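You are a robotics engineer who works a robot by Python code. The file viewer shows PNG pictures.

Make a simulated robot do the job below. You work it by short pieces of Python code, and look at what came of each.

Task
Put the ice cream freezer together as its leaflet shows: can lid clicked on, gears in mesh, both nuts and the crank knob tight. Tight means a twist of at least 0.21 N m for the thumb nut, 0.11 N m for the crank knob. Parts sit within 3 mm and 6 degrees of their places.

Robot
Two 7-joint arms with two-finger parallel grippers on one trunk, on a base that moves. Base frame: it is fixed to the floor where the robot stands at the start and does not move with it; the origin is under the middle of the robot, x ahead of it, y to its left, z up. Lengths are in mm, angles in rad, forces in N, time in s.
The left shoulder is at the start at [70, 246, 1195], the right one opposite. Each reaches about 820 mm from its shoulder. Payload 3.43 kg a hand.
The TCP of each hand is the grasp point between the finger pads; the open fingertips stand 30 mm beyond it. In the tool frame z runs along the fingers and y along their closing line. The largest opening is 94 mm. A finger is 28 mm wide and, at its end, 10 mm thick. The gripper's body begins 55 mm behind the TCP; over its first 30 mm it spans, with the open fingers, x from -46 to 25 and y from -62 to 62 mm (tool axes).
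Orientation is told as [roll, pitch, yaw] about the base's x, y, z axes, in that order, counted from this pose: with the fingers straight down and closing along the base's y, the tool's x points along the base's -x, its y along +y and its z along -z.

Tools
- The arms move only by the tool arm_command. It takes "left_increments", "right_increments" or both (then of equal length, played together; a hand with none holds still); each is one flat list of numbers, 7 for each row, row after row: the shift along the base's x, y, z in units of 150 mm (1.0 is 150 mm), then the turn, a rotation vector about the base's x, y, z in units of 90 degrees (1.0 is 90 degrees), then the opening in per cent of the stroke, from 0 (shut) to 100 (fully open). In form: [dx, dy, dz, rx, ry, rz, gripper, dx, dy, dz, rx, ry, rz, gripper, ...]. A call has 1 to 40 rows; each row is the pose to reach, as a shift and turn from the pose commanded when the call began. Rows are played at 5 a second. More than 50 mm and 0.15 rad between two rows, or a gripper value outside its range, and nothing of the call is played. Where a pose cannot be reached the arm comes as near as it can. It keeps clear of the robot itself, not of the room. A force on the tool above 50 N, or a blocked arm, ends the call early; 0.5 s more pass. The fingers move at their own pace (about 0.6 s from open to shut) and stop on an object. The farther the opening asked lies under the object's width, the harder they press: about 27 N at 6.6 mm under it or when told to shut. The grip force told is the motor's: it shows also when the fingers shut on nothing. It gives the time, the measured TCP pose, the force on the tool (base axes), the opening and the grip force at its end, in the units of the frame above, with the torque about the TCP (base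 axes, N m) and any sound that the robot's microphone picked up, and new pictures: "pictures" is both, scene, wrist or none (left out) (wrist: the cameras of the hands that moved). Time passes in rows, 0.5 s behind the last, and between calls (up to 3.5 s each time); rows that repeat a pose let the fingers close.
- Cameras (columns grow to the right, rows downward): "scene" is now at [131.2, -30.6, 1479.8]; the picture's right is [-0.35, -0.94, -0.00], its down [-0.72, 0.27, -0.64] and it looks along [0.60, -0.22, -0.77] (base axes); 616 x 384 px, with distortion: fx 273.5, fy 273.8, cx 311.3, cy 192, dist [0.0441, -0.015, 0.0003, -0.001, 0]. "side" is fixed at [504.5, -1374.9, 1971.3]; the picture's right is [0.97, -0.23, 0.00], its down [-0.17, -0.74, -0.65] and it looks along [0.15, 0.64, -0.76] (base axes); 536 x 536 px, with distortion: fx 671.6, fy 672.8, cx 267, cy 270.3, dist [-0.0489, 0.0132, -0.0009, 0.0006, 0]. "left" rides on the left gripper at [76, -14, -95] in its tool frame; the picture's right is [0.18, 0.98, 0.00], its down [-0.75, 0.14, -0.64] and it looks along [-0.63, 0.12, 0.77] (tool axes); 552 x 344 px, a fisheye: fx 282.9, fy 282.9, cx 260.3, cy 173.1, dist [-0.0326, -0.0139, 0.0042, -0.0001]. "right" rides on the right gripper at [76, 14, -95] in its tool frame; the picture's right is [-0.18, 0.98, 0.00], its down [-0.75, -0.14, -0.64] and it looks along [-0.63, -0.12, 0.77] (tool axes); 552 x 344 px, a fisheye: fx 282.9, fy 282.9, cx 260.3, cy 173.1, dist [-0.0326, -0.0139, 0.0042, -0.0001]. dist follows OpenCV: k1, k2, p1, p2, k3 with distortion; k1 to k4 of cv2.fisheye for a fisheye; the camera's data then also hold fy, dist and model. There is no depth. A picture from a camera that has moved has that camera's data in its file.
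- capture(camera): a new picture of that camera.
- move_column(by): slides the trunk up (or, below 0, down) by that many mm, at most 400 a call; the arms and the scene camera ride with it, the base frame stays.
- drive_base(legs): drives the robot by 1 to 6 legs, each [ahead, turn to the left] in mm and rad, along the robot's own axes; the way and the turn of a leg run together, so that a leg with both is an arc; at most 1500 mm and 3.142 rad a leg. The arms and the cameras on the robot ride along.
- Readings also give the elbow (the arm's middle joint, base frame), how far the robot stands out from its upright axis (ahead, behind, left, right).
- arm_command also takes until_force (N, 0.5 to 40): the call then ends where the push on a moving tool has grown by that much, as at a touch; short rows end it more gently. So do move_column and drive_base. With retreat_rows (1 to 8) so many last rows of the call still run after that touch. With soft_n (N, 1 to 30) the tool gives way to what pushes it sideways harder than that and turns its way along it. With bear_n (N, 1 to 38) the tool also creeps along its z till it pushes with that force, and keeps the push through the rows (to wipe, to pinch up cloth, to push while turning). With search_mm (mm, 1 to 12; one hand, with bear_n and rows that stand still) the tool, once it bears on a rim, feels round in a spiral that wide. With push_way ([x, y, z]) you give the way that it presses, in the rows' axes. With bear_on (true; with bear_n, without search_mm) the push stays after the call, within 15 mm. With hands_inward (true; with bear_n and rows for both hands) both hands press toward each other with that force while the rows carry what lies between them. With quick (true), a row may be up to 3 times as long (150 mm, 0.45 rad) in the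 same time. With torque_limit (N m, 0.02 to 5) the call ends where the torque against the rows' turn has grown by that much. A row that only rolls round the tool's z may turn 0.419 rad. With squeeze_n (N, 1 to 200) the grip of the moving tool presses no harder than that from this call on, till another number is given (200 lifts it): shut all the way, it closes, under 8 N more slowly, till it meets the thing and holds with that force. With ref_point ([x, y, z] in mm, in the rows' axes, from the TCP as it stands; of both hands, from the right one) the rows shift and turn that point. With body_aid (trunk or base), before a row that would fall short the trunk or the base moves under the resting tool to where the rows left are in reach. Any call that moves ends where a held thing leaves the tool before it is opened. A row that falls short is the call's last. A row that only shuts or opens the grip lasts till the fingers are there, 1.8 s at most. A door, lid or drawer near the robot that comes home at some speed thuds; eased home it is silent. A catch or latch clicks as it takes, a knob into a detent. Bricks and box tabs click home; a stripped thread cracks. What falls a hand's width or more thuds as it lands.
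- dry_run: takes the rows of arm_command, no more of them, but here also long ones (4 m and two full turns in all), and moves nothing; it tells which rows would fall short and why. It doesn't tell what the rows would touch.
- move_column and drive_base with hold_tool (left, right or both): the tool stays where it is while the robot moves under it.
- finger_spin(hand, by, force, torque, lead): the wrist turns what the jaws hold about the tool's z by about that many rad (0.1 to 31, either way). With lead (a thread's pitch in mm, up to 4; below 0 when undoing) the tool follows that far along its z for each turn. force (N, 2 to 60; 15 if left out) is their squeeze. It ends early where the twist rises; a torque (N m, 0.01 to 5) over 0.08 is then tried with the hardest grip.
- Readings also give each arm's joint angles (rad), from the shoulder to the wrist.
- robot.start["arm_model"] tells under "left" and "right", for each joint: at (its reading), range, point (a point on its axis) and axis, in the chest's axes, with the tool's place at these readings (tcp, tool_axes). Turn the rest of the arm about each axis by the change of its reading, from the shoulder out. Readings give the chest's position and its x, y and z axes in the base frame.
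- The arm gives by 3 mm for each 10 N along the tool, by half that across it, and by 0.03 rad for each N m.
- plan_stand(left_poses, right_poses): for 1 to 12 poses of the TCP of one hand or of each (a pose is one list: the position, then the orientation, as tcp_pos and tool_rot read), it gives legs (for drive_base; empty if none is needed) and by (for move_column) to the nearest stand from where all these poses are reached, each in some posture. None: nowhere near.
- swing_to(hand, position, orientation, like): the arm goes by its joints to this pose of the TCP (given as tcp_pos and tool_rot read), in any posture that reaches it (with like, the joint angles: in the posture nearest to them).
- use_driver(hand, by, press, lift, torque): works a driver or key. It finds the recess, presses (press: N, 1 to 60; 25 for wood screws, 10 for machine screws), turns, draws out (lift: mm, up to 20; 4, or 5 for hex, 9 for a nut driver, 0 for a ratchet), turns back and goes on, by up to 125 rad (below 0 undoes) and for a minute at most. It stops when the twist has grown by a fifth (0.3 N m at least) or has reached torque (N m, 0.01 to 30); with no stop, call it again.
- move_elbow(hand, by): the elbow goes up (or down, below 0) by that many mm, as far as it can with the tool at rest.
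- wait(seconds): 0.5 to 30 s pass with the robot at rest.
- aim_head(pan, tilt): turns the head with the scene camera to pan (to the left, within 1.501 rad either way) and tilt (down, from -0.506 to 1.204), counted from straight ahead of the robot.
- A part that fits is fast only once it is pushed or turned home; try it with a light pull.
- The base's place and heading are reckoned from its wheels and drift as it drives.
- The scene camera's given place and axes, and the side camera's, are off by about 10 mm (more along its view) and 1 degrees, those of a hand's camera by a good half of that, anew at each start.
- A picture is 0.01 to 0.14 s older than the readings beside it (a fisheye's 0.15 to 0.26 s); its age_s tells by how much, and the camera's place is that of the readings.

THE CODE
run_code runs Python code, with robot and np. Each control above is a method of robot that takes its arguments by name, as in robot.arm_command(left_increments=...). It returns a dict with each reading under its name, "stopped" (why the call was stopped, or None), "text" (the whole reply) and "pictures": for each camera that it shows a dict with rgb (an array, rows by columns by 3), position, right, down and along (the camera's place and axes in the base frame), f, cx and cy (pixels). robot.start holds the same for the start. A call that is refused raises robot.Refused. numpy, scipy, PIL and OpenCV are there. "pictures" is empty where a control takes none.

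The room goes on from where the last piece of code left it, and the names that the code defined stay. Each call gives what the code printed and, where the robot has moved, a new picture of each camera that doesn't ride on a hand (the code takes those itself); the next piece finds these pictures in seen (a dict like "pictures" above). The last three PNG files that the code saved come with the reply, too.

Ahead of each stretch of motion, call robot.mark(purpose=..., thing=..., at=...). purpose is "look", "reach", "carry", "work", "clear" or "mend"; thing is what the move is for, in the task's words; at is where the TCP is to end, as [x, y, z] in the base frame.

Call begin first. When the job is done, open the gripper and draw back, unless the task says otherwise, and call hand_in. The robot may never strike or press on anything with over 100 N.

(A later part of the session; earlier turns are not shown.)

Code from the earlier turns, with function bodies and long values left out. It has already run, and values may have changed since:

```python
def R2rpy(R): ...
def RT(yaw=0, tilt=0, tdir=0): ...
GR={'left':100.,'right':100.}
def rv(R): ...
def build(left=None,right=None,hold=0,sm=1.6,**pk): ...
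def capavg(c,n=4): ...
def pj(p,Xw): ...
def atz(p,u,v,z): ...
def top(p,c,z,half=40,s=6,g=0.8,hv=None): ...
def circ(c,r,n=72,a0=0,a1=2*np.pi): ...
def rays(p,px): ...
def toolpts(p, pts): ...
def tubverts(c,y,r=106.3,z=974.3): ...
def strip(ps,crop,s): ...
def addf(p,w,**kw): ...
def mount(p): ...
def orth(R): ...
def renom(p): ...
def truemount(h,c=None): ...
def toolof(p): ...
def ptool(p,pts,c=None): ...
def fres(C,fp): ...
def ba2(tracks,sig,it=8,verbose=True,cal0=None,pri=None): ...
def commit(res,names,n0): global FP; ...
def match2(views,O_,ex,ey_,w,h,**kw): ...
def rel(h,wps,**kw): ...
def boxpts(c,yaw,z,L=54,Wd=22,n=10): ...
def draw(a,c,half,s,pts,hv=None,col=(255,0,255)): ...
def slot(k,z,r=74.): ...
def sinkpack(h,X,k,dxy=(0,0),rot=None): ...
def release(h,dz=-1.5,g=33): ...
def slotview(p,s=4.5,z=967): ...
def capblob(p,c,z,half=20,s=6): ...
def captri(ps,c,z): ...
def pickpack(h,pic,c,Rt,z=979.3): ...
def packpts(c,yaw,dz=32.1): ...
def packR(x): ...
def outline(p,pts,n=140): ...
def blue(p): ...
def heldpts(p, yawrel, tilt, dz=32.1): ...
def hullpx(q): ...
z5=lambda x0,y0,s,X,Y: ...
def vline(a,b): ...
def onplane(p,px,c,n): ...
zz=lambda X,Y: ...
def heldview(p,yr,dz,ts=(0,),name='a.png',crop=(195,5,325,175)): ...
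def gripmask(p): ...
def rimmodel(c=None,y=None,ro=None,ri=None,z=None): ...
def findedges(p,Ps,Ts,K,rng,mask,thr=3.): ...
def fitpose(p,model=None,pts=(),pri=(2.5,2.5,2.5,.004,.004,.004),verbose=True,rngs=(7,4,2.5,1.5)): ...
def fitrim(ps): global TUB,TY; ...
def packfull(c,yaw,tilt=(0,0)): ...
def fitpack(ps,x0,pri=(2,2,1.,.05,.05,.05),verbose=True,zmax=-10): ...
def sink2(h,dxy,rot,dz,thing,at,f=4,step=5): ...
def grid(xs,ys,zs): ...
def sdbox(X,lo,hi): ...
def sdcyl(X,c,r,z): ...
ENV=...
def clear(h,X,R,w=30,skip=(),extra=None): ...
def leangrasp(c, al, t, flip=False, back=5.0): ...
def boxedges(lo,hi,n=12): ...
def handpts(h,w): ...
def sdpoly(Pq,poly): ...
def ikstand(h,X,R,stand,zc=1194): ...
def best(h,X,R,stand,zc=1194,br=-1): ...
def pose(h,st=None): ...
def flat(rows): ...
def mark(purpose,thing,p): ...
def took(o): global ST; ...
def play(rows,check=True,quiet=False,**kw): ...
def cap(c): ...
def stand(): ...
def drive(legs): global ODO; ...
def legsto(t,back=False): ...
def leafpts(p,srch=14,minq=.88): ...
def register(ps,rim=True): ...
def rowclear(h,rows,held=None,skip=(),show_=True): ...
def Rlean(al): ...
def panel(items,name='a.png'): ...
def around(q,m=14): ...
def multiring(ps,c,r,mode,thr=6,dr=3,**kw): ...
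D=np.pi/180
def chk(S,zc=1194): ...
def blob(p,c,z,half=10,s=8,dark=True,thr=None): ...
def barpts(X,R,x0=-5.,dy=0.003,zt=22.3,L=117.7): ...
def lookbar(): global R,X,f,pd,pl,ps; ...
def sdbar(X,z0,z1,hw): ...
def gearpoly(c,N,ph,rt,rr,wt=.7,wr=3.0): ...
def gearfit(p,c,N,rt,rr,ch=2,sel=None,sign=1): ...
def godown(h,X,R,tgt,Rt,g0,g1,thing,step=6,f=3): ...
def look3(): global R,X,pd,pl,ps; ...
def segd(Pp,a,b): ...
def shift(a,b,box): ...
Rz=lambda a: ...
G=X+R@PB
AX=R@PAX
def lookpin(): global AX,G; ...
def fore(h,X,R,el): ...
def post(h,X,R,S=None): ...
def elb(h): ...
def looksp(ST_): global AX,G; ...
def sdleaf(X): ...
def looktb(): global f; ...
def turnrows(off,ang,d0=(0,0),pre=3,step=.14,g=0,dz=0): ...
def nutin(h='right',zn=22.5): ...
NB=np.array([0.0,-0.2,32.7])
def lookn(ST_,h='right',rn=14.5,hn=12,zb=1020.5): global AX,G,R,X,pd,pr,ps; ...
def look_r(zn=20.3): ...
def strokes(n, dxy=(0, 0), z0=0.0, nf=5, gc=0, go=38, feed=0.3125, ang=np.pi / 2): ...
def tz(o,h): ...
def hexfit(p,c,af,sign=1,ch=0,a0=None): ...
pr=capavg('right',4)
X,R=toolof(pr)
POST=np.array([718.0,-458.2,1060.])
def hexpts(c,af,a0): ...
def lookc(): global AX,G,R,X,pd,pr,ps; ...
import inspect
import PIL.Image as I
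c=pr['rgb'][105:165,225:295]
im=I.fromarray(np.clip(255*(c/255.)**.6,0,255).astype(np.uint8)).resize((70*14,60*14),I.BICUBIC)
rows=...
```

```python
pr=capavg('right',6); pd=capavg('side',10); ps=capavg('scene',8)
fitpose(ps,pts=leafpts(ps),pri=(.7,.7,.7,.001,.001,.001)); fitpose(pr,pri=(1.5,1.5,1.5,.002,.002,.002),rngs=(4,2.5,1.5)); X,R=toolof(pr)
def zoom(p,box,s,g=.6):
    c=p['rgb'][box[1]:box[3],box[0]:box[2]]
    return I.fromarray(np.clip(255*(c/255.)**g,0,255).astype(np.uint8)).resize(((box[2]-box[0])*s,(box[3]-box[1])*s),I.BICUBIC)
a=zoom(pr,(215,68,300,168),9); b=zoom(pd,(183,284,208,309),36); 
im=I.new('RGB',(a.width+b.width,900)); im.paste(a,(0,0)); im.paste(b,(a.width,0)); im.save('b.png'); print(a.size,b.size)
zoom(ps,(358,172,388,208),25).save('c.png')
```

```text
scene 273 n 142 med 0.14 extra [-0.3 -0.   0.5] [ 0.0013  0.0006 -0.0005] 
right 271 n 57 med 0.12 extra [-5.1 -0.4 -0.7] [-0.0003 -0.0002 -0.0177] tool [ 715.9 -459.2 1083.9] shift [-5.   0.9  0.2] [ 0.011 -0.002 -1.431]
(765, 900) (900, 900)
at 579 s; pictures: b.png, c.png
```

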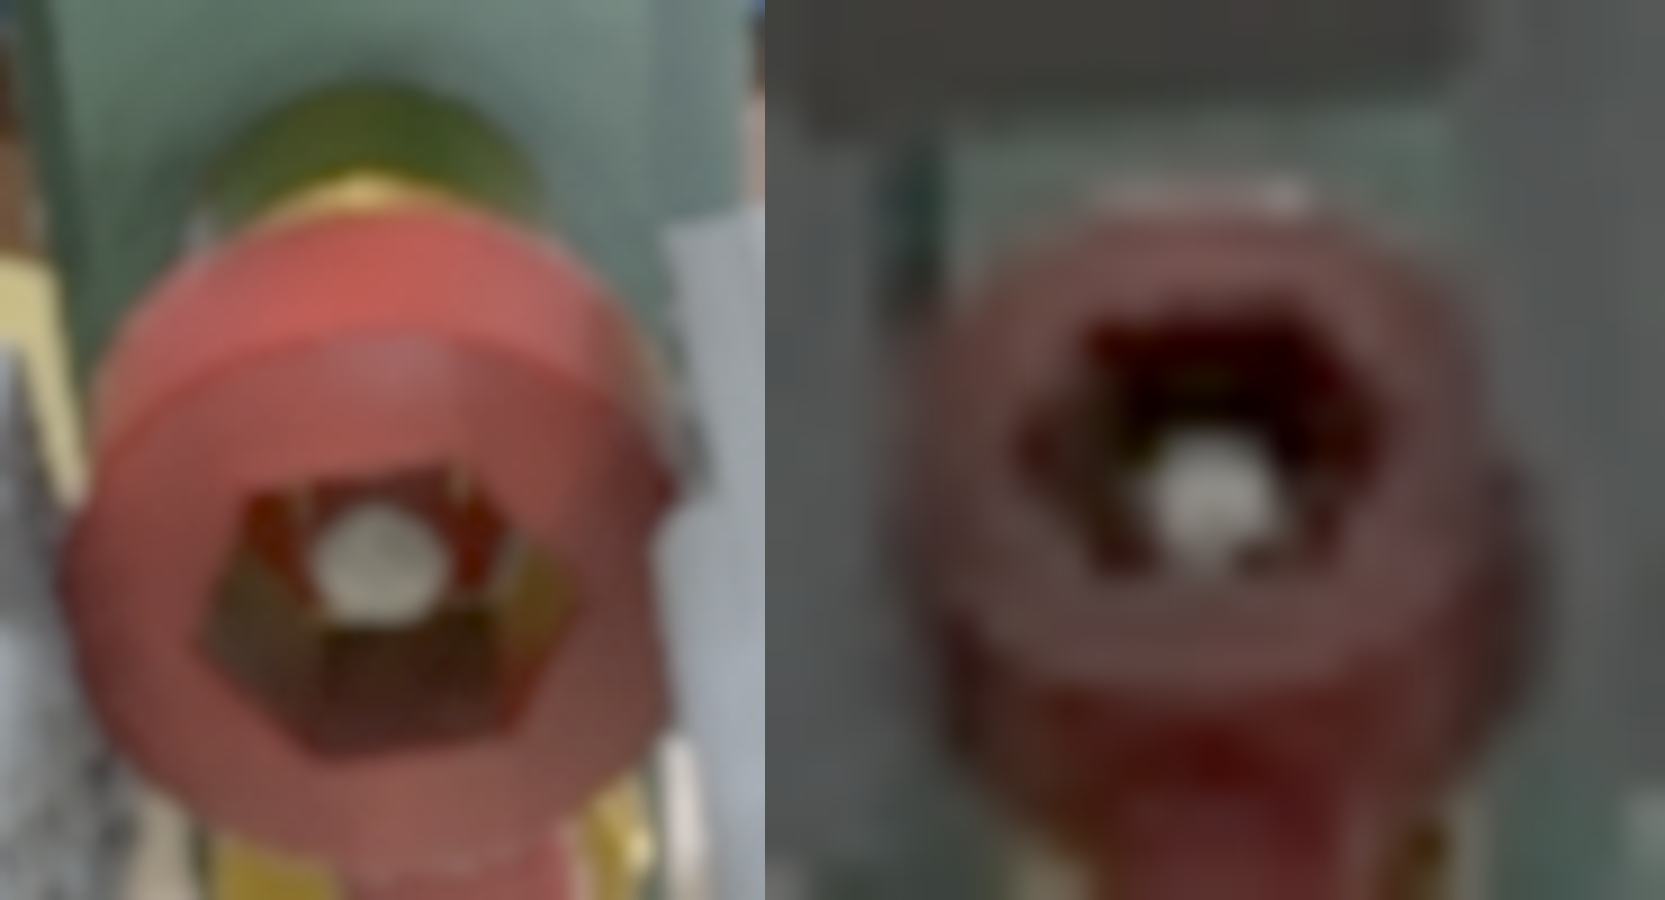

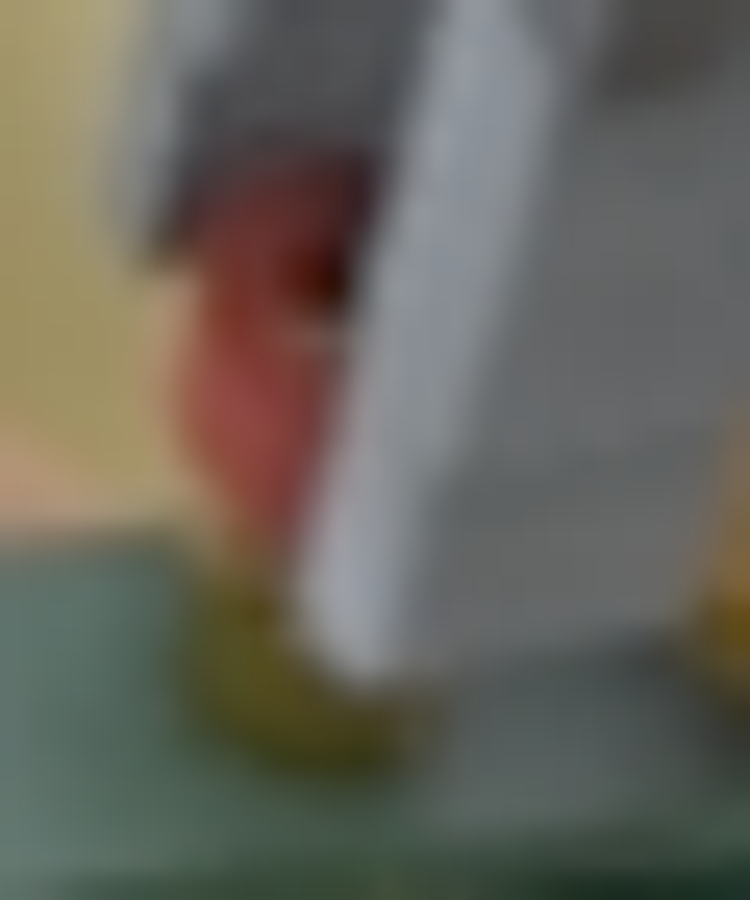

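```python
from scipy.optimize import least_squares
cn=np.array([(245,495),(455,465),(580,600),(505,730),(315,760),(195,645)])/9+[215,68]-.5
Hc=np.array([atz(pr,*c,1065.5) for c in cn]); H=Hc.mean(0); d=Hc-H
print(H.round(2), np.linalg.norm(d,axis=1).round(2), (np.degrees(np.arctan2(d[:,1],d[:,0]))%60).round(1))
pp=np.array([381,567])/9+[215,68]-.5
def res(x): return np.r_[(pj(pr,H+x)[0]-pp)/.3,(pj(pd,H+x)[0]-pj(pd,H)[0]-[.3,1.53])/.2]
s=least_squares(res,[0,0,-5.]); print(s.x.round(2),s.fun.round(1))
for nm,px,z,r in (('sleeve base',(368,80),1020.5,11),('sleeve top',(365,173),1036,11),('hub base',(385,203),1052.1,16),('hub top',(385,333),1065.5,16)):
    q=np.array(px)/9+[215,68]-.5; print(nm,(atz(pr,*q,z)-[0,r,0]).round(1))
```

```text
[ 715.74 -458.07 1065.5 ] [9.5  9.19 9.57 9.03 9.13 9.26] [10.   5.8  3.7  9.8  5.4  6.4]
[-0.02  0.19 -4.44] [ 0.2 -0.  -0.6 -0. ]
sleeve base [ 715.6 -458.3 1020.5]
sleeve top [ 715.4 -458.1 1036. ]
hub base [ 716.7 -458.  1052.1]
hub top [ 716.6 -458.6 1065.5]
at 579 s; pictures: none, as the robot has not moved
```

```python
mark('carry','crank',(720.5,-460,1067))
a=np.r_[0.01,0.02,0.028,0.036,0.044,0.044,0.044,0.044,0.044,0.044]
rows=np.c_[np.full(len(a),-.1),np.full(len(a),.15),np.zeros((len(a),3)),a,np.zeros(len(a))]
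o=play({'right':rows},bear_n=5)
print(o['text'][-700:])
lookc()
```

```text
t=581 stopped=None
 right p=[ 720.  -459.5 1070.8] rpy=[ 2.000e-03 -1.000e-03 -1.372e+00] F=[ 0.5 -1.3  7.6] T=[-0.03  0.05  0.03] w=31.5 gf=27.4 q=[ 2.75  0.17  0.36  1.85 -0.02 -1.17  2.14]
 right joints allow a turn about the tool's z of: [1.396, -6.283] | left_mean force: [-0.1, -0.07, -0.1] | right_mean force: [0.46, -0.15, 1.06]
_tcp_pos: [578.6, -626.0, 1070.8]
right_tool_rot: [0.002, -0.001, -1.631]
right_ft_force: [0.1, -1.4, 7.6]
right_mean force: [0.46, -0.15, 1.06]
right_ft_torque: [-0.02, 0.06, 0.03]
right_gripper_width: 31.5
right_gripper_force: 27.4
right_joint angles: [2.751, 0.171, 0.358, 1.848, -0.019, -1.173, 2.138]
right_elbow: [284.3, -669.9, 1418.4]
right joints allow a turn about the tool's z of: [1.396, -6.283]
trunk travel left (down, up): [-743.0, 97.0]
robot x, y, heading: [163.0, -341.3, -0.279]
stands out: [534.0, 272.0, 605.0, 348.0]
chest position: [166.0, -339.5, 1164.0]
chest axes: [[0.9608, -0.2772, 0.0005], [0.2772, 0.9608, -0.0003], [-0.0004, 0.0005, 1.0]]
head pan, tilt: [-0.098, 0.88]
scene 275 n 138 med 0.14 extra [-0.6 -0.1  0.5] [ 0.0015  0.0003 -0.0005] 
right 274 n 59 med 0.12 extra [-5.6 -0.5 -0.1] [-0.0004 -0.0004 -0.0207] tool [ 714.3 -459.5 1070.4] shift [-5.5  0.4 -0.3] [ 0.015 -0.002 -1.388]
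base [ 714.3 -458.7 1038.6] axis [-0.014  0.004  1.   ] flat -79.7
at 581 s; pictures: scene, side, a.png
```

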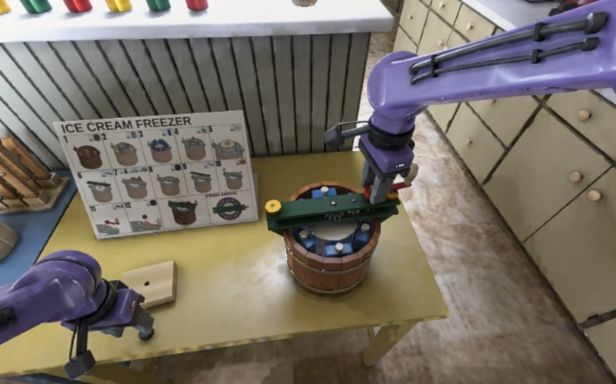

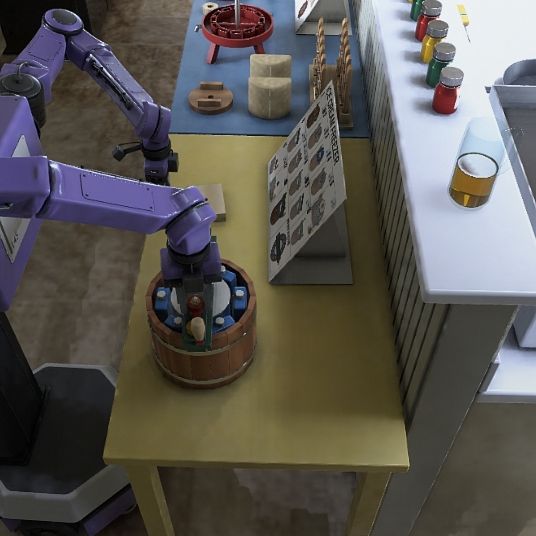

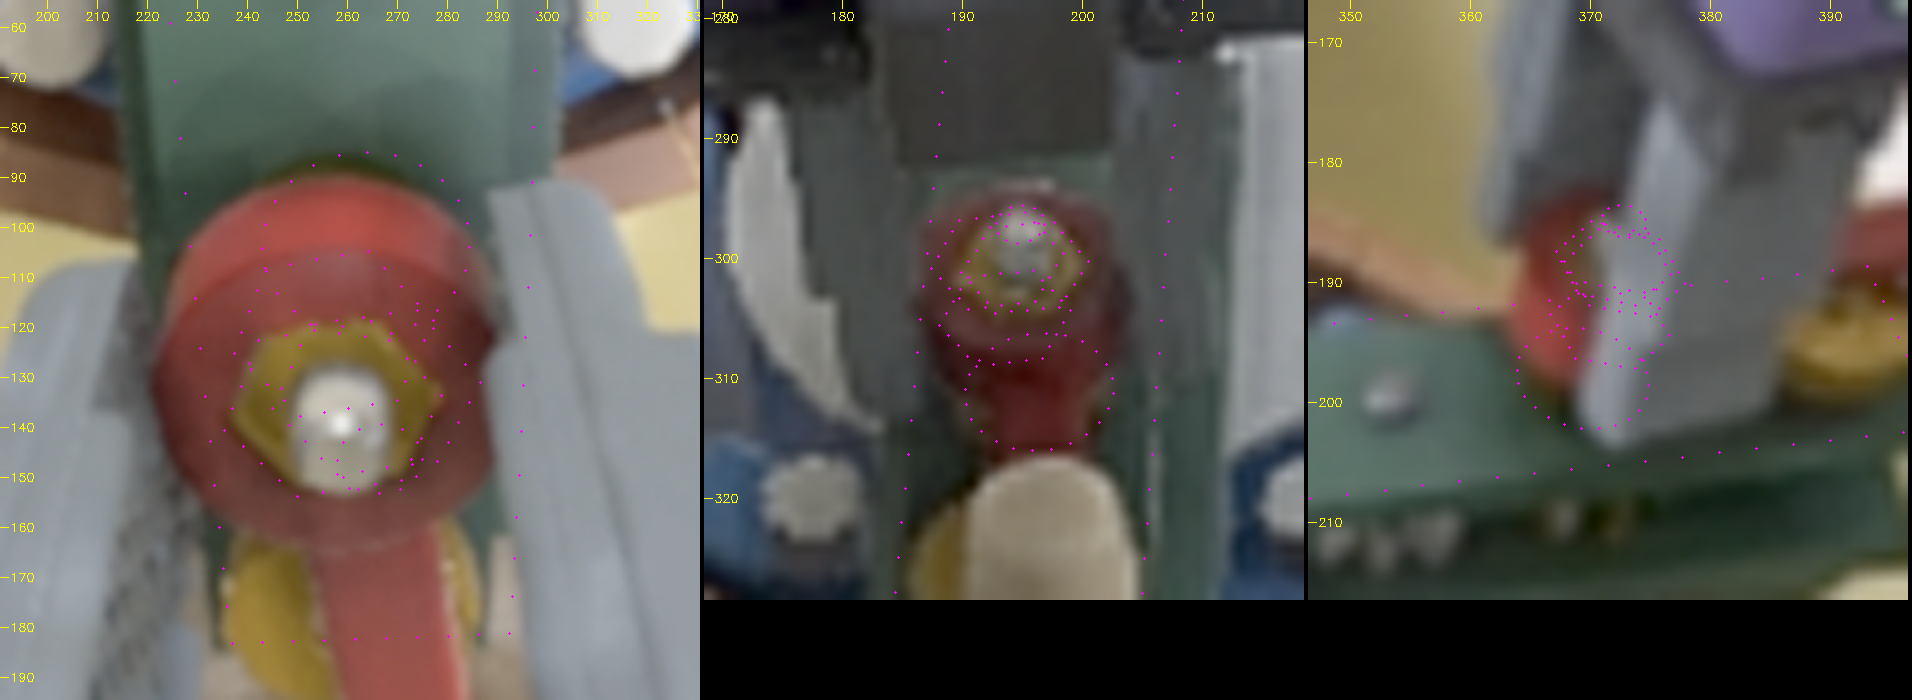

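```python
ps0=capavg('scene',6); pd0=capavg('side',6); pr0=capavg('right',3)
mark('work','crank',(720,-459.5,1071))
a=np.r_[-.035,-.07,-.105,-.138]
rows=np.c_[np.full(len(a),.3),np.zeros(len(a)),np.full(len(a),.8),np.zeros((len(a),2)),a,np.zeros(len(a))]
o=play({'right':rows},torque_limit=.3)
lookc()
pl=capavg('left',4); I.fromarray(pl['rgb'].astype(np.uint8)).resize((1104,688),I.BICUBIC).save('b.png')
```

```text
t=582 stopped=None
 right p=[ 720.2 -459.4 1070.8] rpy=[ 0.004  0.    -1.506] F=[-0.4 -0.4  6. ] T=[0.01 0.08 0.05] w=31.5 gf=27.0 q=[ 2.76  0.13  0.33  1.85  0.03 -1.16  2.23]
 right joints allow a turn about the tool's z of: [1.222, -6.283]
scene 281 n 138 med 0.13 extra [-0.5  0.   0.4] [ 0.0014  0.0005 -0.0006] 
right 280 n 60 med 0.14 extra [-6.6 -0.6  0.3] [-0.0004 -0.0136 -0.0011] tool [ 715.2 -459.3 1070.4] shift [-5.   0.9 -0.6] [ 0.013 -0.002 -1.498]
base [ 715.2 -458.6 1038.6] axis [-0.011  0.005  1.   ] flat -86.1
at 583 s; pictures: scene, side, a.png, b.png
```

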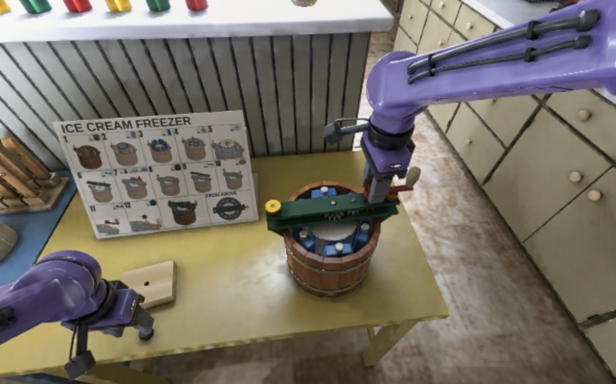

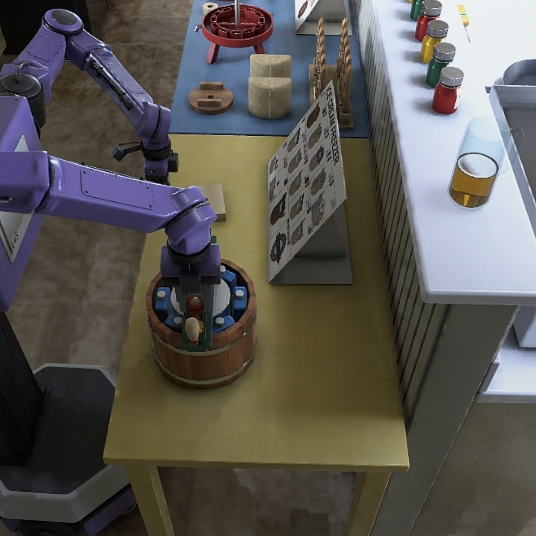

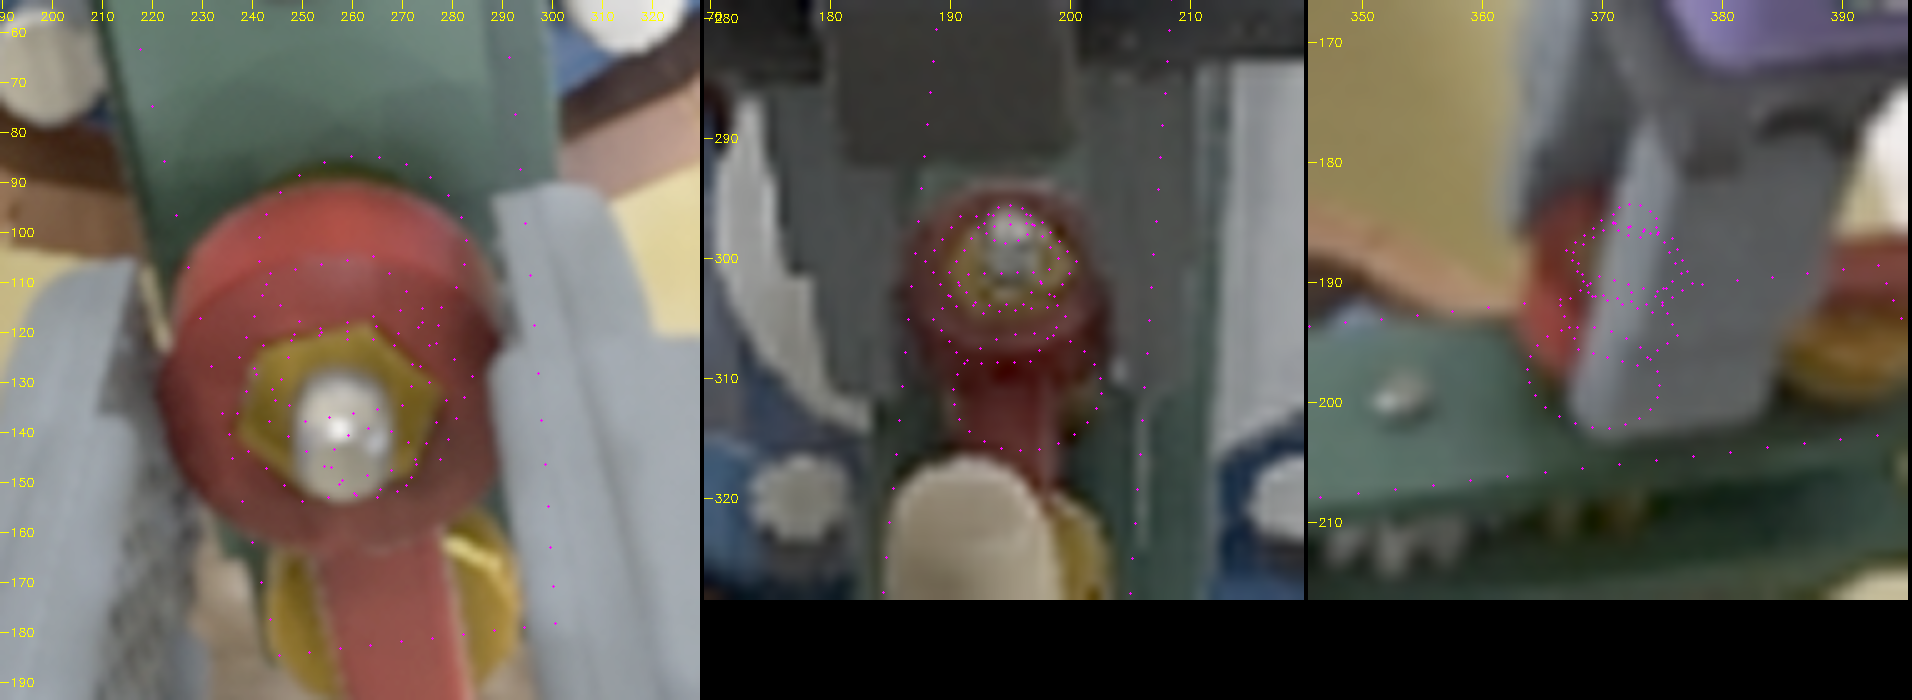

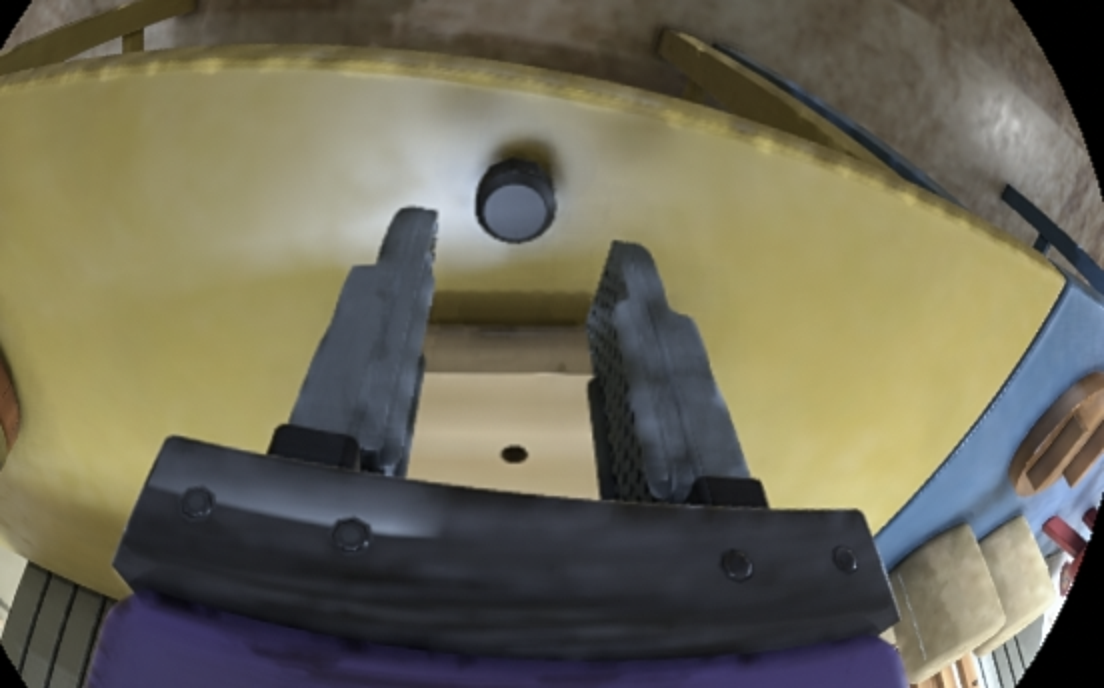

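```python
pl=capavg('left',8); ps=capavg('scene',6); fitpose(ps,pts=leafpts(ps),pri=(.7,.7,.7,.001,.001,.001))
a=zoom(pl,(230,68,286,128),15,.55); 
KN=np.array([576.7,26.1,800.]); c=pj(ps,KN+[0,0,6])[0].round().astype(int); print(c)
b=zoom(ps,(c[0]-15,c[1]-15,c[0]+15,c[1]+15),30,.55)
im=I.new('RGB',(a.width+b.width,900)); im.paste(a,(0,0)); im.paste(b,(a.width,0)); im.save('b.png')
print(toolof(pl)[0]); print(NB)
```

```text
scene 285 n 138 med 0.13 extra [-0.5  0.   0.4] [ 0.0014  0.0005 -0.0006] 
[146 333]
[576.81699701  25.83196774 880.58423387]
[ 0.  -0.2 32.7]
at 583 s; pictures: b.png
```

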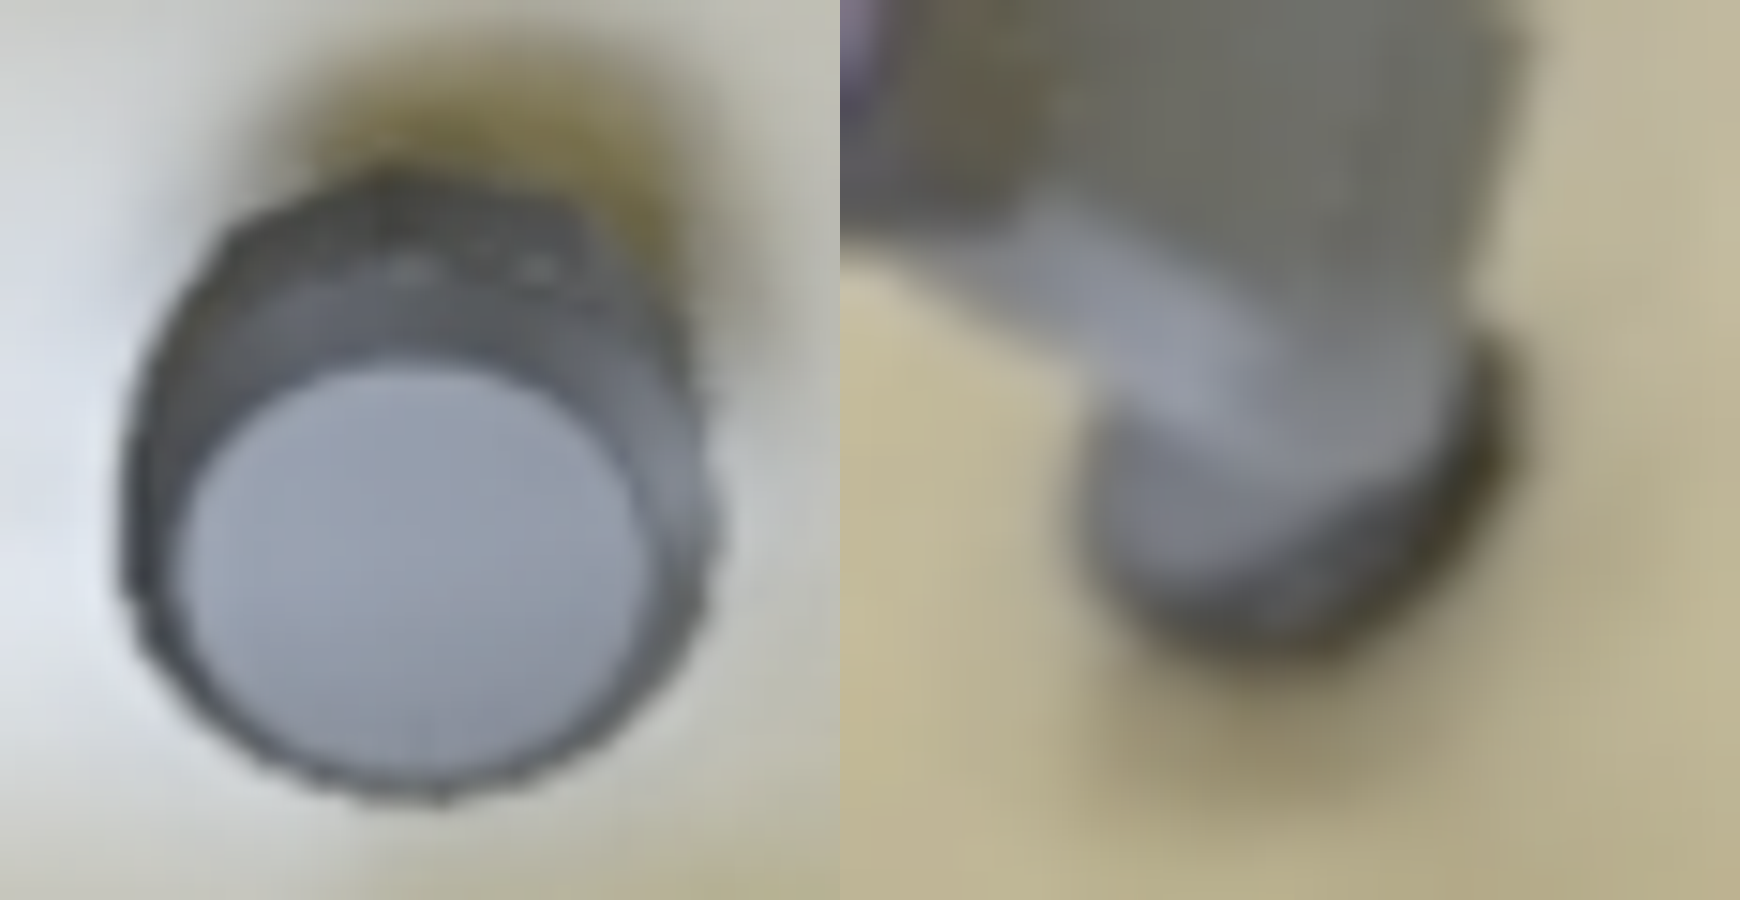

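```python
f=lambda c:np.array(c)/15+[230,68]-.5
B=np.array([atz(pl,*f(c),800) for c in [(235,238),(400,163),(580,203),(690,345)]]); print(B.round(1)); d=np.diff(B,axis=0); print(np.linalg.norm(d,axis=1).round(1),np.degrees(np.arctan2(d[:,1],d[:,0])).round(1))
T=[(172,575),(412,362),(655,560),(415,778),(245,425),(580,420),(590,715),(240,720)]
def cf(P):
    s=least_squares(lambda x:np.linalg.norm(P[:,:2]-x[:2],axis=1)-x[2],[*P[:,:2].mean(0),10]); return s.x.round(2),s.fun.round(2)
print('base',cf(B))
for z in (810,812,814,816,818,820):
    print(z,cf(np.array([atz(pl,*f(c),z) for c in T]))[0], cf(np.array([atz(pl,*f(c),z-3) for c in [(122,540),(720,530),(415,805),(215,735),(620,740)]]))[0])
g=lambda q:(np.array(q)-[840,0])/30+[c[0]-15,c[1]-15]-.5
for z in (812,816,820): print(z,[atz(ps,*g(q),z).round(1) for q in [(1100,500),(1180,580),(1300,520)]])
top([pl],KN,22,800,'a.png') if False else None
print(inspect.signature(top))
```

```text
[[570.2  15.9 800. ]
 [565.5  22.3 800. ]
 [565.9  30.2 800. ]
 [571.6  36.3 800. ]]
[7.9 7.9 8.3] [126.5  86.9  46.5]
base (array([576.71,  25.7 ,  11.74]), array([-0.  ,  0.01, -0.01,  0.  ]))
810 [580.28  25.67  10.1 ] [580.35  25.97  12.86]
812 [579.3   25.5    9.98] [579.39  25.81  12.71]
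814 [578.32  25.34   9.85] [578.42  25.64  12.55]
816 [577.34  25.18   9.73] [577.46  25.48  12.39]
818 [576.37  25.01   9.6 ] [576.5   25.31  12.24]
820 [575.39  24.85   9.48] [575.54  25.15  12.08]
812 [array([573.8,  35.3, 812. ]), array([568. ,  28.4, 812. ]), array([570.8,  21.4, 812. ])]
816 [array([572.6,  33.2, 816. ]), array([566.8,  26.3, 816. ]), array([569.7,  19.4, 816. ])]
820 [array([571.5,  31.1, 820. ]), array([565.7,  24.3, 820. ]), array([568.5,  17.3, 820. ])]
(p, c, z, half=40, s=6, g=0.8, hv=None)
at 583 s; pictures: none, as the robot has not moved
```

```python
pR,RR=pose('right'); pL,RL=pose('left'); XL,RLv=toolof(pl)
dL=np.array([576.7,25.7,834.])-XL; dL[2]=834-881.; print(dL, R2rpy(RLv))
rotL=rv(RT(6.7*D)@RLv.T) if False else None
print(list(ENV))
```

```text
[ -0.11699701  -0.13196774 -47.        ] [ 2.13907890e-05 -4.15735995e-03 -3.33017234e-03]
['wall', 'counter', 'leaflet', 'table', 'rack', 'blocks', 'tub', 'studs', 'ears', 'dasher', 'pinion', 'bar', 'pins', 'bg', 'sg', 'spacers', 'topbar', 'nutL', 'nutR', 'handle']
at 583 s; pictures: none, as the robot has not moved
```

```python
GR['right']=46.
rr=build(right=[(pR+[0,0,32],None,46,16),(pR+[-40,0,72],None,46,30),((545,-640,1140),RT(-75*D),46,42)])['right']
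GR['right']=0.
rr=np.vstack([[0,0,0,0,0,0,46]]*3+[rr]); n=len(rr); print(n)
rot=rv(RT(6.7*D)@RLv.T); m=n-4
s=np.arange(1,m+1)/m; s=1-(1-s)**1.5; k=np.minimum(1,s*1.6)
ll=np.c_[dL[0]*k,dL[1]*k,dL[2]*s,np.outer(k,rot),44-4*s]
ll=np.vstack([ll]+[np.r_[ll[-1,:6],0]]*4)
rows={'left':ll,'right':rr}
d=play(rows,check='only')
if 'every row is in reach' in d['text']:
    mark('reach','crank knob',(577.2,25,834)); o=play(rows,check=False)
    pl=capavg('left',6); zoom(pl,(190,70,330,200),7,.6).save('b.png')
```

```text
14
14 right hand would fall short: row 12, 13, 14 (row 12: joint 1, 7 at its end (1 is at the shoulder); short by 10.0 mm and 0.0 rad; another posture of the arm reaches the last pose; with body_aid the robot looks for a place from which the rows are in reach)
at 583 s; pictures: scene, side
```

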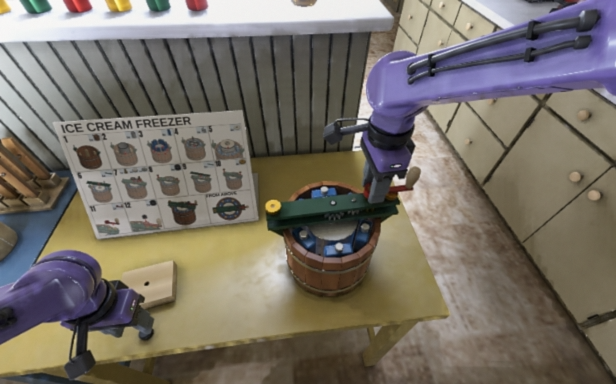

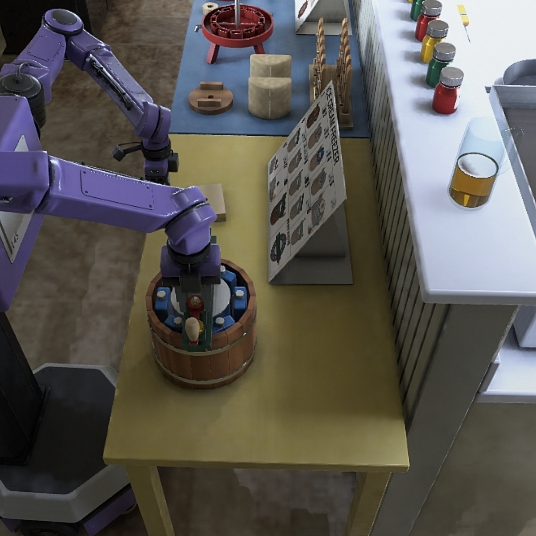

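```python
def rpark(P,yaw):
    GR['right']=46.
    rr=build(right=[(pR+[0,0,32],None,46,16),(pR+[-35,-5,72],None,46,30),(P,RT(yaw*D),46,42)])['right']
    GR['right']=0.
    return np.vstack([[0,0,0,0,0,0,46]]*3+[rr])
for P,y in [((600,-740,1130),-90),((570,-760,1130),-80),((580,-730,1140),-60),((560,-780,1110),-90)]:
    print(P,y,end=' '); play({'right':rpark(P,y)},check='only')
```

```text
(600, -740, 1130) -90 16 right hand would fall short: row 14, 15, 16 (row 14: joint 1, 7 at its end (1 is at the shoulder); short by 34.0 mm and 0.017 rad; another posture of the arm reaches the last pose; with body_aid the robot looks for a place from which the rows are in reach)
(570, -760, 1130) -80 16 right hand would fall short: row 13, 14, 15, 16 (row 13: joint 1, 7 at its end (1 is at the shoulder); short by 12.0 mm and 0.0 rad; another posture of the arm reaches the last pose; with body_aid the robot looks for a place from which the rows are in reach)
(580, -730, 1140) -60 16 every row is in reach
(560, -780, 1110) -90 17 right hand would fall short: row 13, 14, 15, 16, 17 (row 13: joint 1, 7 at its end (1 is at the shoulder); short by 25.0 mm and 0.0 rad; another posture of the arm reaches the last pose; with body_aid the robot looks for a place from which the rows are in reach)
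at 583 s; pictures: scene, side
```

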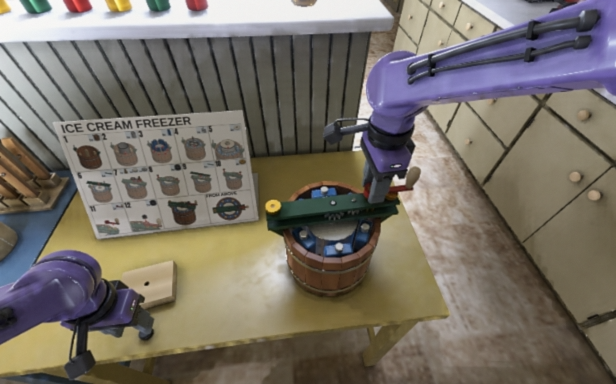

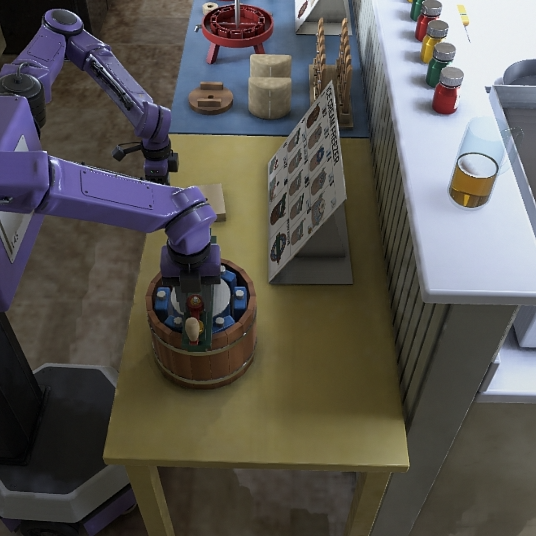

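```python
rr=rpark((580,-730,1140),-58); n=len(rr); m=n-5
s=np.arange(1,m+1)/m; s=1-(1-s)**1.5; k=np.minimum(1,s*1.6)
ll=np.c_[dL[0]*k,dL[1]*k,dL[2]*s,np.outer(k,rot),44-4*s]
ll=np.vstack([ll,ll[-1]]+[np.r_[ll[-1,:6],0]]*4)
rows={'left':ll,'right':rr}
mark('reach','crank knob',(577.2,25,834)); o=play(rows)
pl=capavg('left',6); zoom(pl,(190,70,330,200),7,.6).save('b.png')
```

```text
t=587 stopped=None
 left p=[576.   25.4 833.9] rpy=[0.    0.    0.116] F=[-0.4  0.7  0. ] T=[ 0.   -0.01 -0.03] w=24.9 gf=27.2 q=[ 1.34  1.57  1.31  2.35 -1.52 -1.45  1.4 ]
 right p=[ 578.1 -731.8 1137.8] rpy=[-0.005 -0.003 -1.014] F=[-0.3  0.4 -1. ] T=[ 0.01 -0.01  0.01] w=43.3 gf=0.1 q=[ 1.98  1.68  1.7   2.08 -0.02 -2.88  2.76]
 left joints allow a turn about the tool's z of: [4.363, -1.571] | right joints allow a turn about the tool's z of: [0.349, -5.76]
at 587 s; pictures: scene, side, b.png
```

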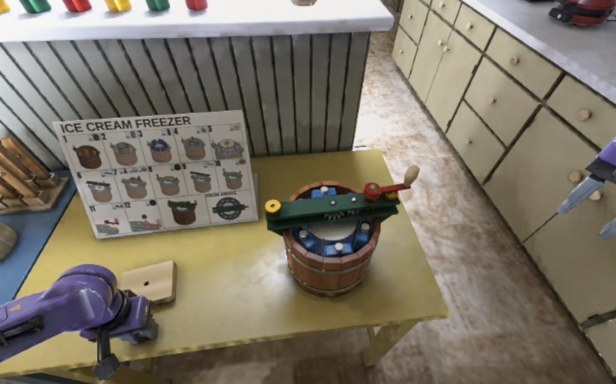

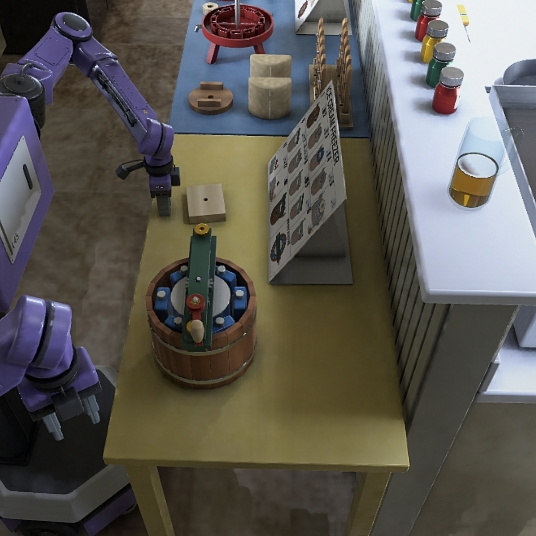

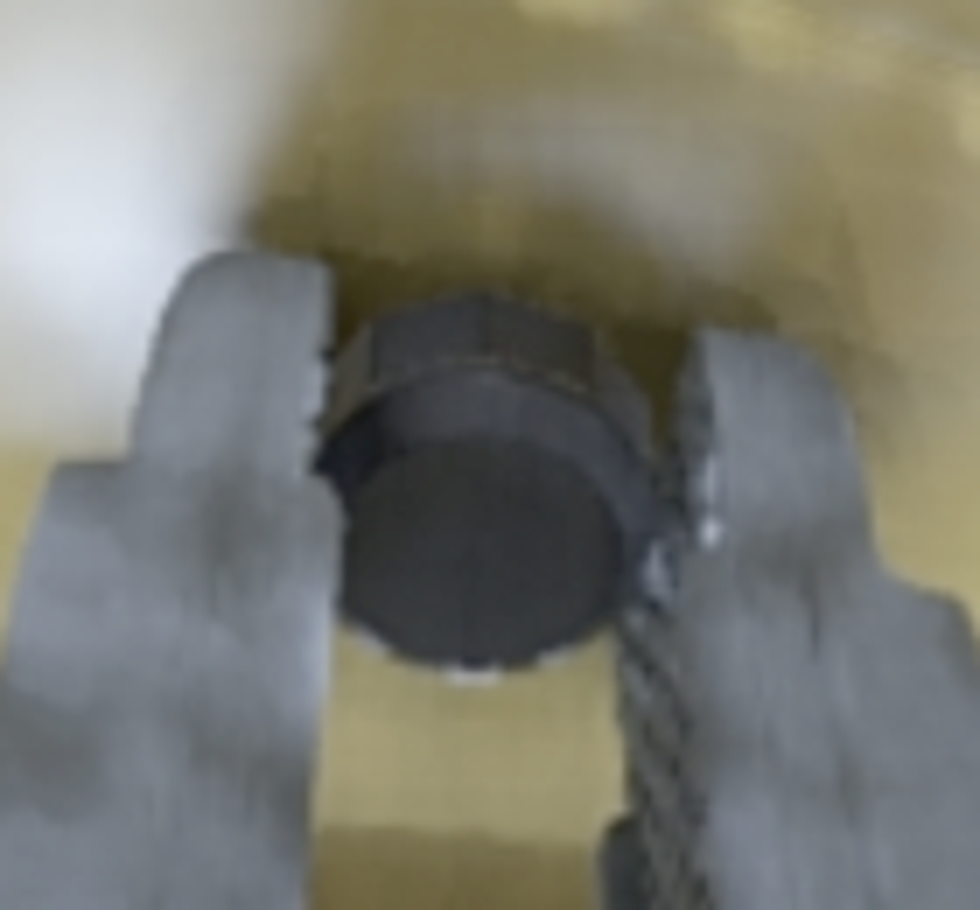

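```python
XL,RLv=toolof(pl); print(XL)
f=lambda c:np.array(c)/7+[190,70]-.5
T=[(478,438),(622,555),(475,673),(355,635),(580,635),(370,470),(590,480)]
for z in (816,817.5,819):
    x,r=cf(np.array([atz(pl,*f(c),z) for c in T])); print(z,x,r,(RLv.T@(np.r_[x[:2],z]-XL)).round(2))
B=np.array([atz(pl,*f(c),800) for c in [(375,320),(483,290),(590,320),(648,405)]]); print(B.round(1),cf(B))
ps=capavg('scene',8); pd=capavg('side',8); fitpose(ps,pts=leafpts(ps),pri=(.7,.7,.7,.001,.001,.001))
POST2=np.array([715.9,-458.2,1060.5])
it=[]
for q in (ps,pd):
    c=pj(q,POST2-[0,20,10])[0].round().astype(int); it.append((q,(c[0]-28,c[1]-25,c[0]+38,c[1]+35),14,pj(q,np.vstack([circ(POST2,3.5,12),circ((*POST2[:2],1052),16,24),circ((*POST2[:2],1038.6),16,24)]))))
panel(it,'a.png')
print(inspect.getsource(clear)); print(ENV['handle'],ENV['topbar'])
```

```text
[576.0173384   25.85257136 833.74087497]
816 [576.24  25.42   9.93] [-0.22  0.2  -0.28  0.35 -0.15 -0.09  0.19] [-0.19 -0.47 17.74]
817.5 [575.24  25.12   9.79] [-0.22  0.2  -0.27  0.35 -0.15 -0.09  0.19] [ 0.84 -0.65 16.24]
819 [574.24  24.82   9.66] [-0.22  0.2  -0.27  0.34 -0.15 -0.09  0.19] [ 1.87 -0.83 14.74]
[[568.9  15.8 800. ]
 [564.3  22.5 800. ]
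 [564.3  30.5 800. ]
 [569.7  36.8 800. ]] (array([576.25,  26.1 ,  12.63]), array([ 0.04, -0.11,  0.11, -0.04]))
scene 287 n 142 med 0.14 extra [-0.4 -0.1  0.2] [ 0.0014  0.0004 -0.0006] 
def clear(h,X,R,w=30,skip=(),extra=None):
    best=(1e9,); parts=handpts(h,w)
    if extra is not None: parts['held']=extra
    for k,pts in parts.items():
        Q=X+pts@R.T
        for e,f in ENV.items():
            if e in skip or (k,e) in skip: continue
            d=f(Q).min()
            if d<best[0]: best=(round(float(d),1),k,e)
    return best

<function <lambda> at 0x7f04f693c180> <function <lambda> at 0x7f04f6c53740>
at 587 s; pictures: a.png
```

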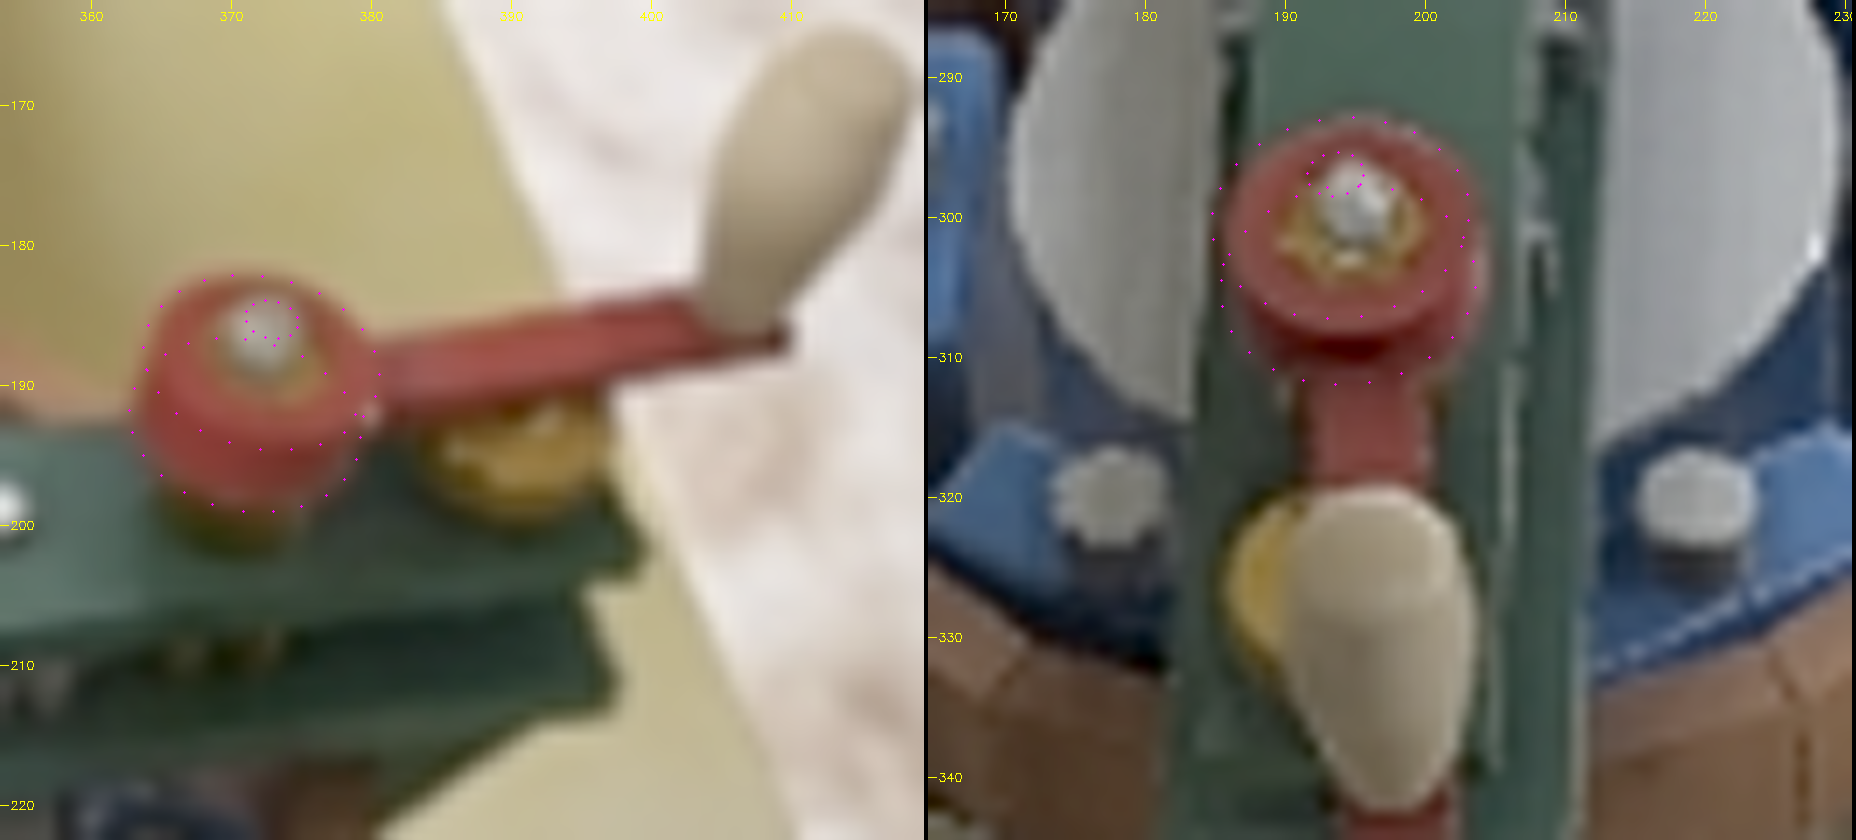

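```python
KB=np.array([0,-.1,33.7]); POST=np.array([717.0,-458.2,1060.5])
HND=np.array([719.5,-534.])
ENV['handle']=lambda Q:np.maximum(np.linalg.norm(Q[:,:2]-HND,axis=1)-13,Q[:,2]-1095)
pL,RL=pose('left')
for yw in (20,40):
    rows=build(left=[(pL+[0,0,50],None,0,25),((590,-40,1030),RT(10*D),0,42),((665,-290,1135),RT(yw*D),0,45),((716,-452,1130),RT(yw*D),0,40),((718.5,-458.5,1107),RT(yw*D),0,12)])
    play(rows,check='only'); rowclear('left',rows,held=circ((0,0,33.7),13,12),skip=('table','dasher','pinion'))
```

```text
20 every row is in reach
clear [232, 243, 237, 222, 206, 194, 178, 152, 118, 85, 64, 62, 72, 80, 79, 52, 35, 27, 18, 15] worst (15.3, 'held', 'pins') row 19
20 every row is in reach
clear [232, 243, 237, 222, 206, 194, 178, 153, 119, 86, 65, 62, 72, 80, 79, 50, 35, 27, 18, 15] worst (15.3, 'held', 'pins') row 19
at 587 s; pictures: scene, side
```

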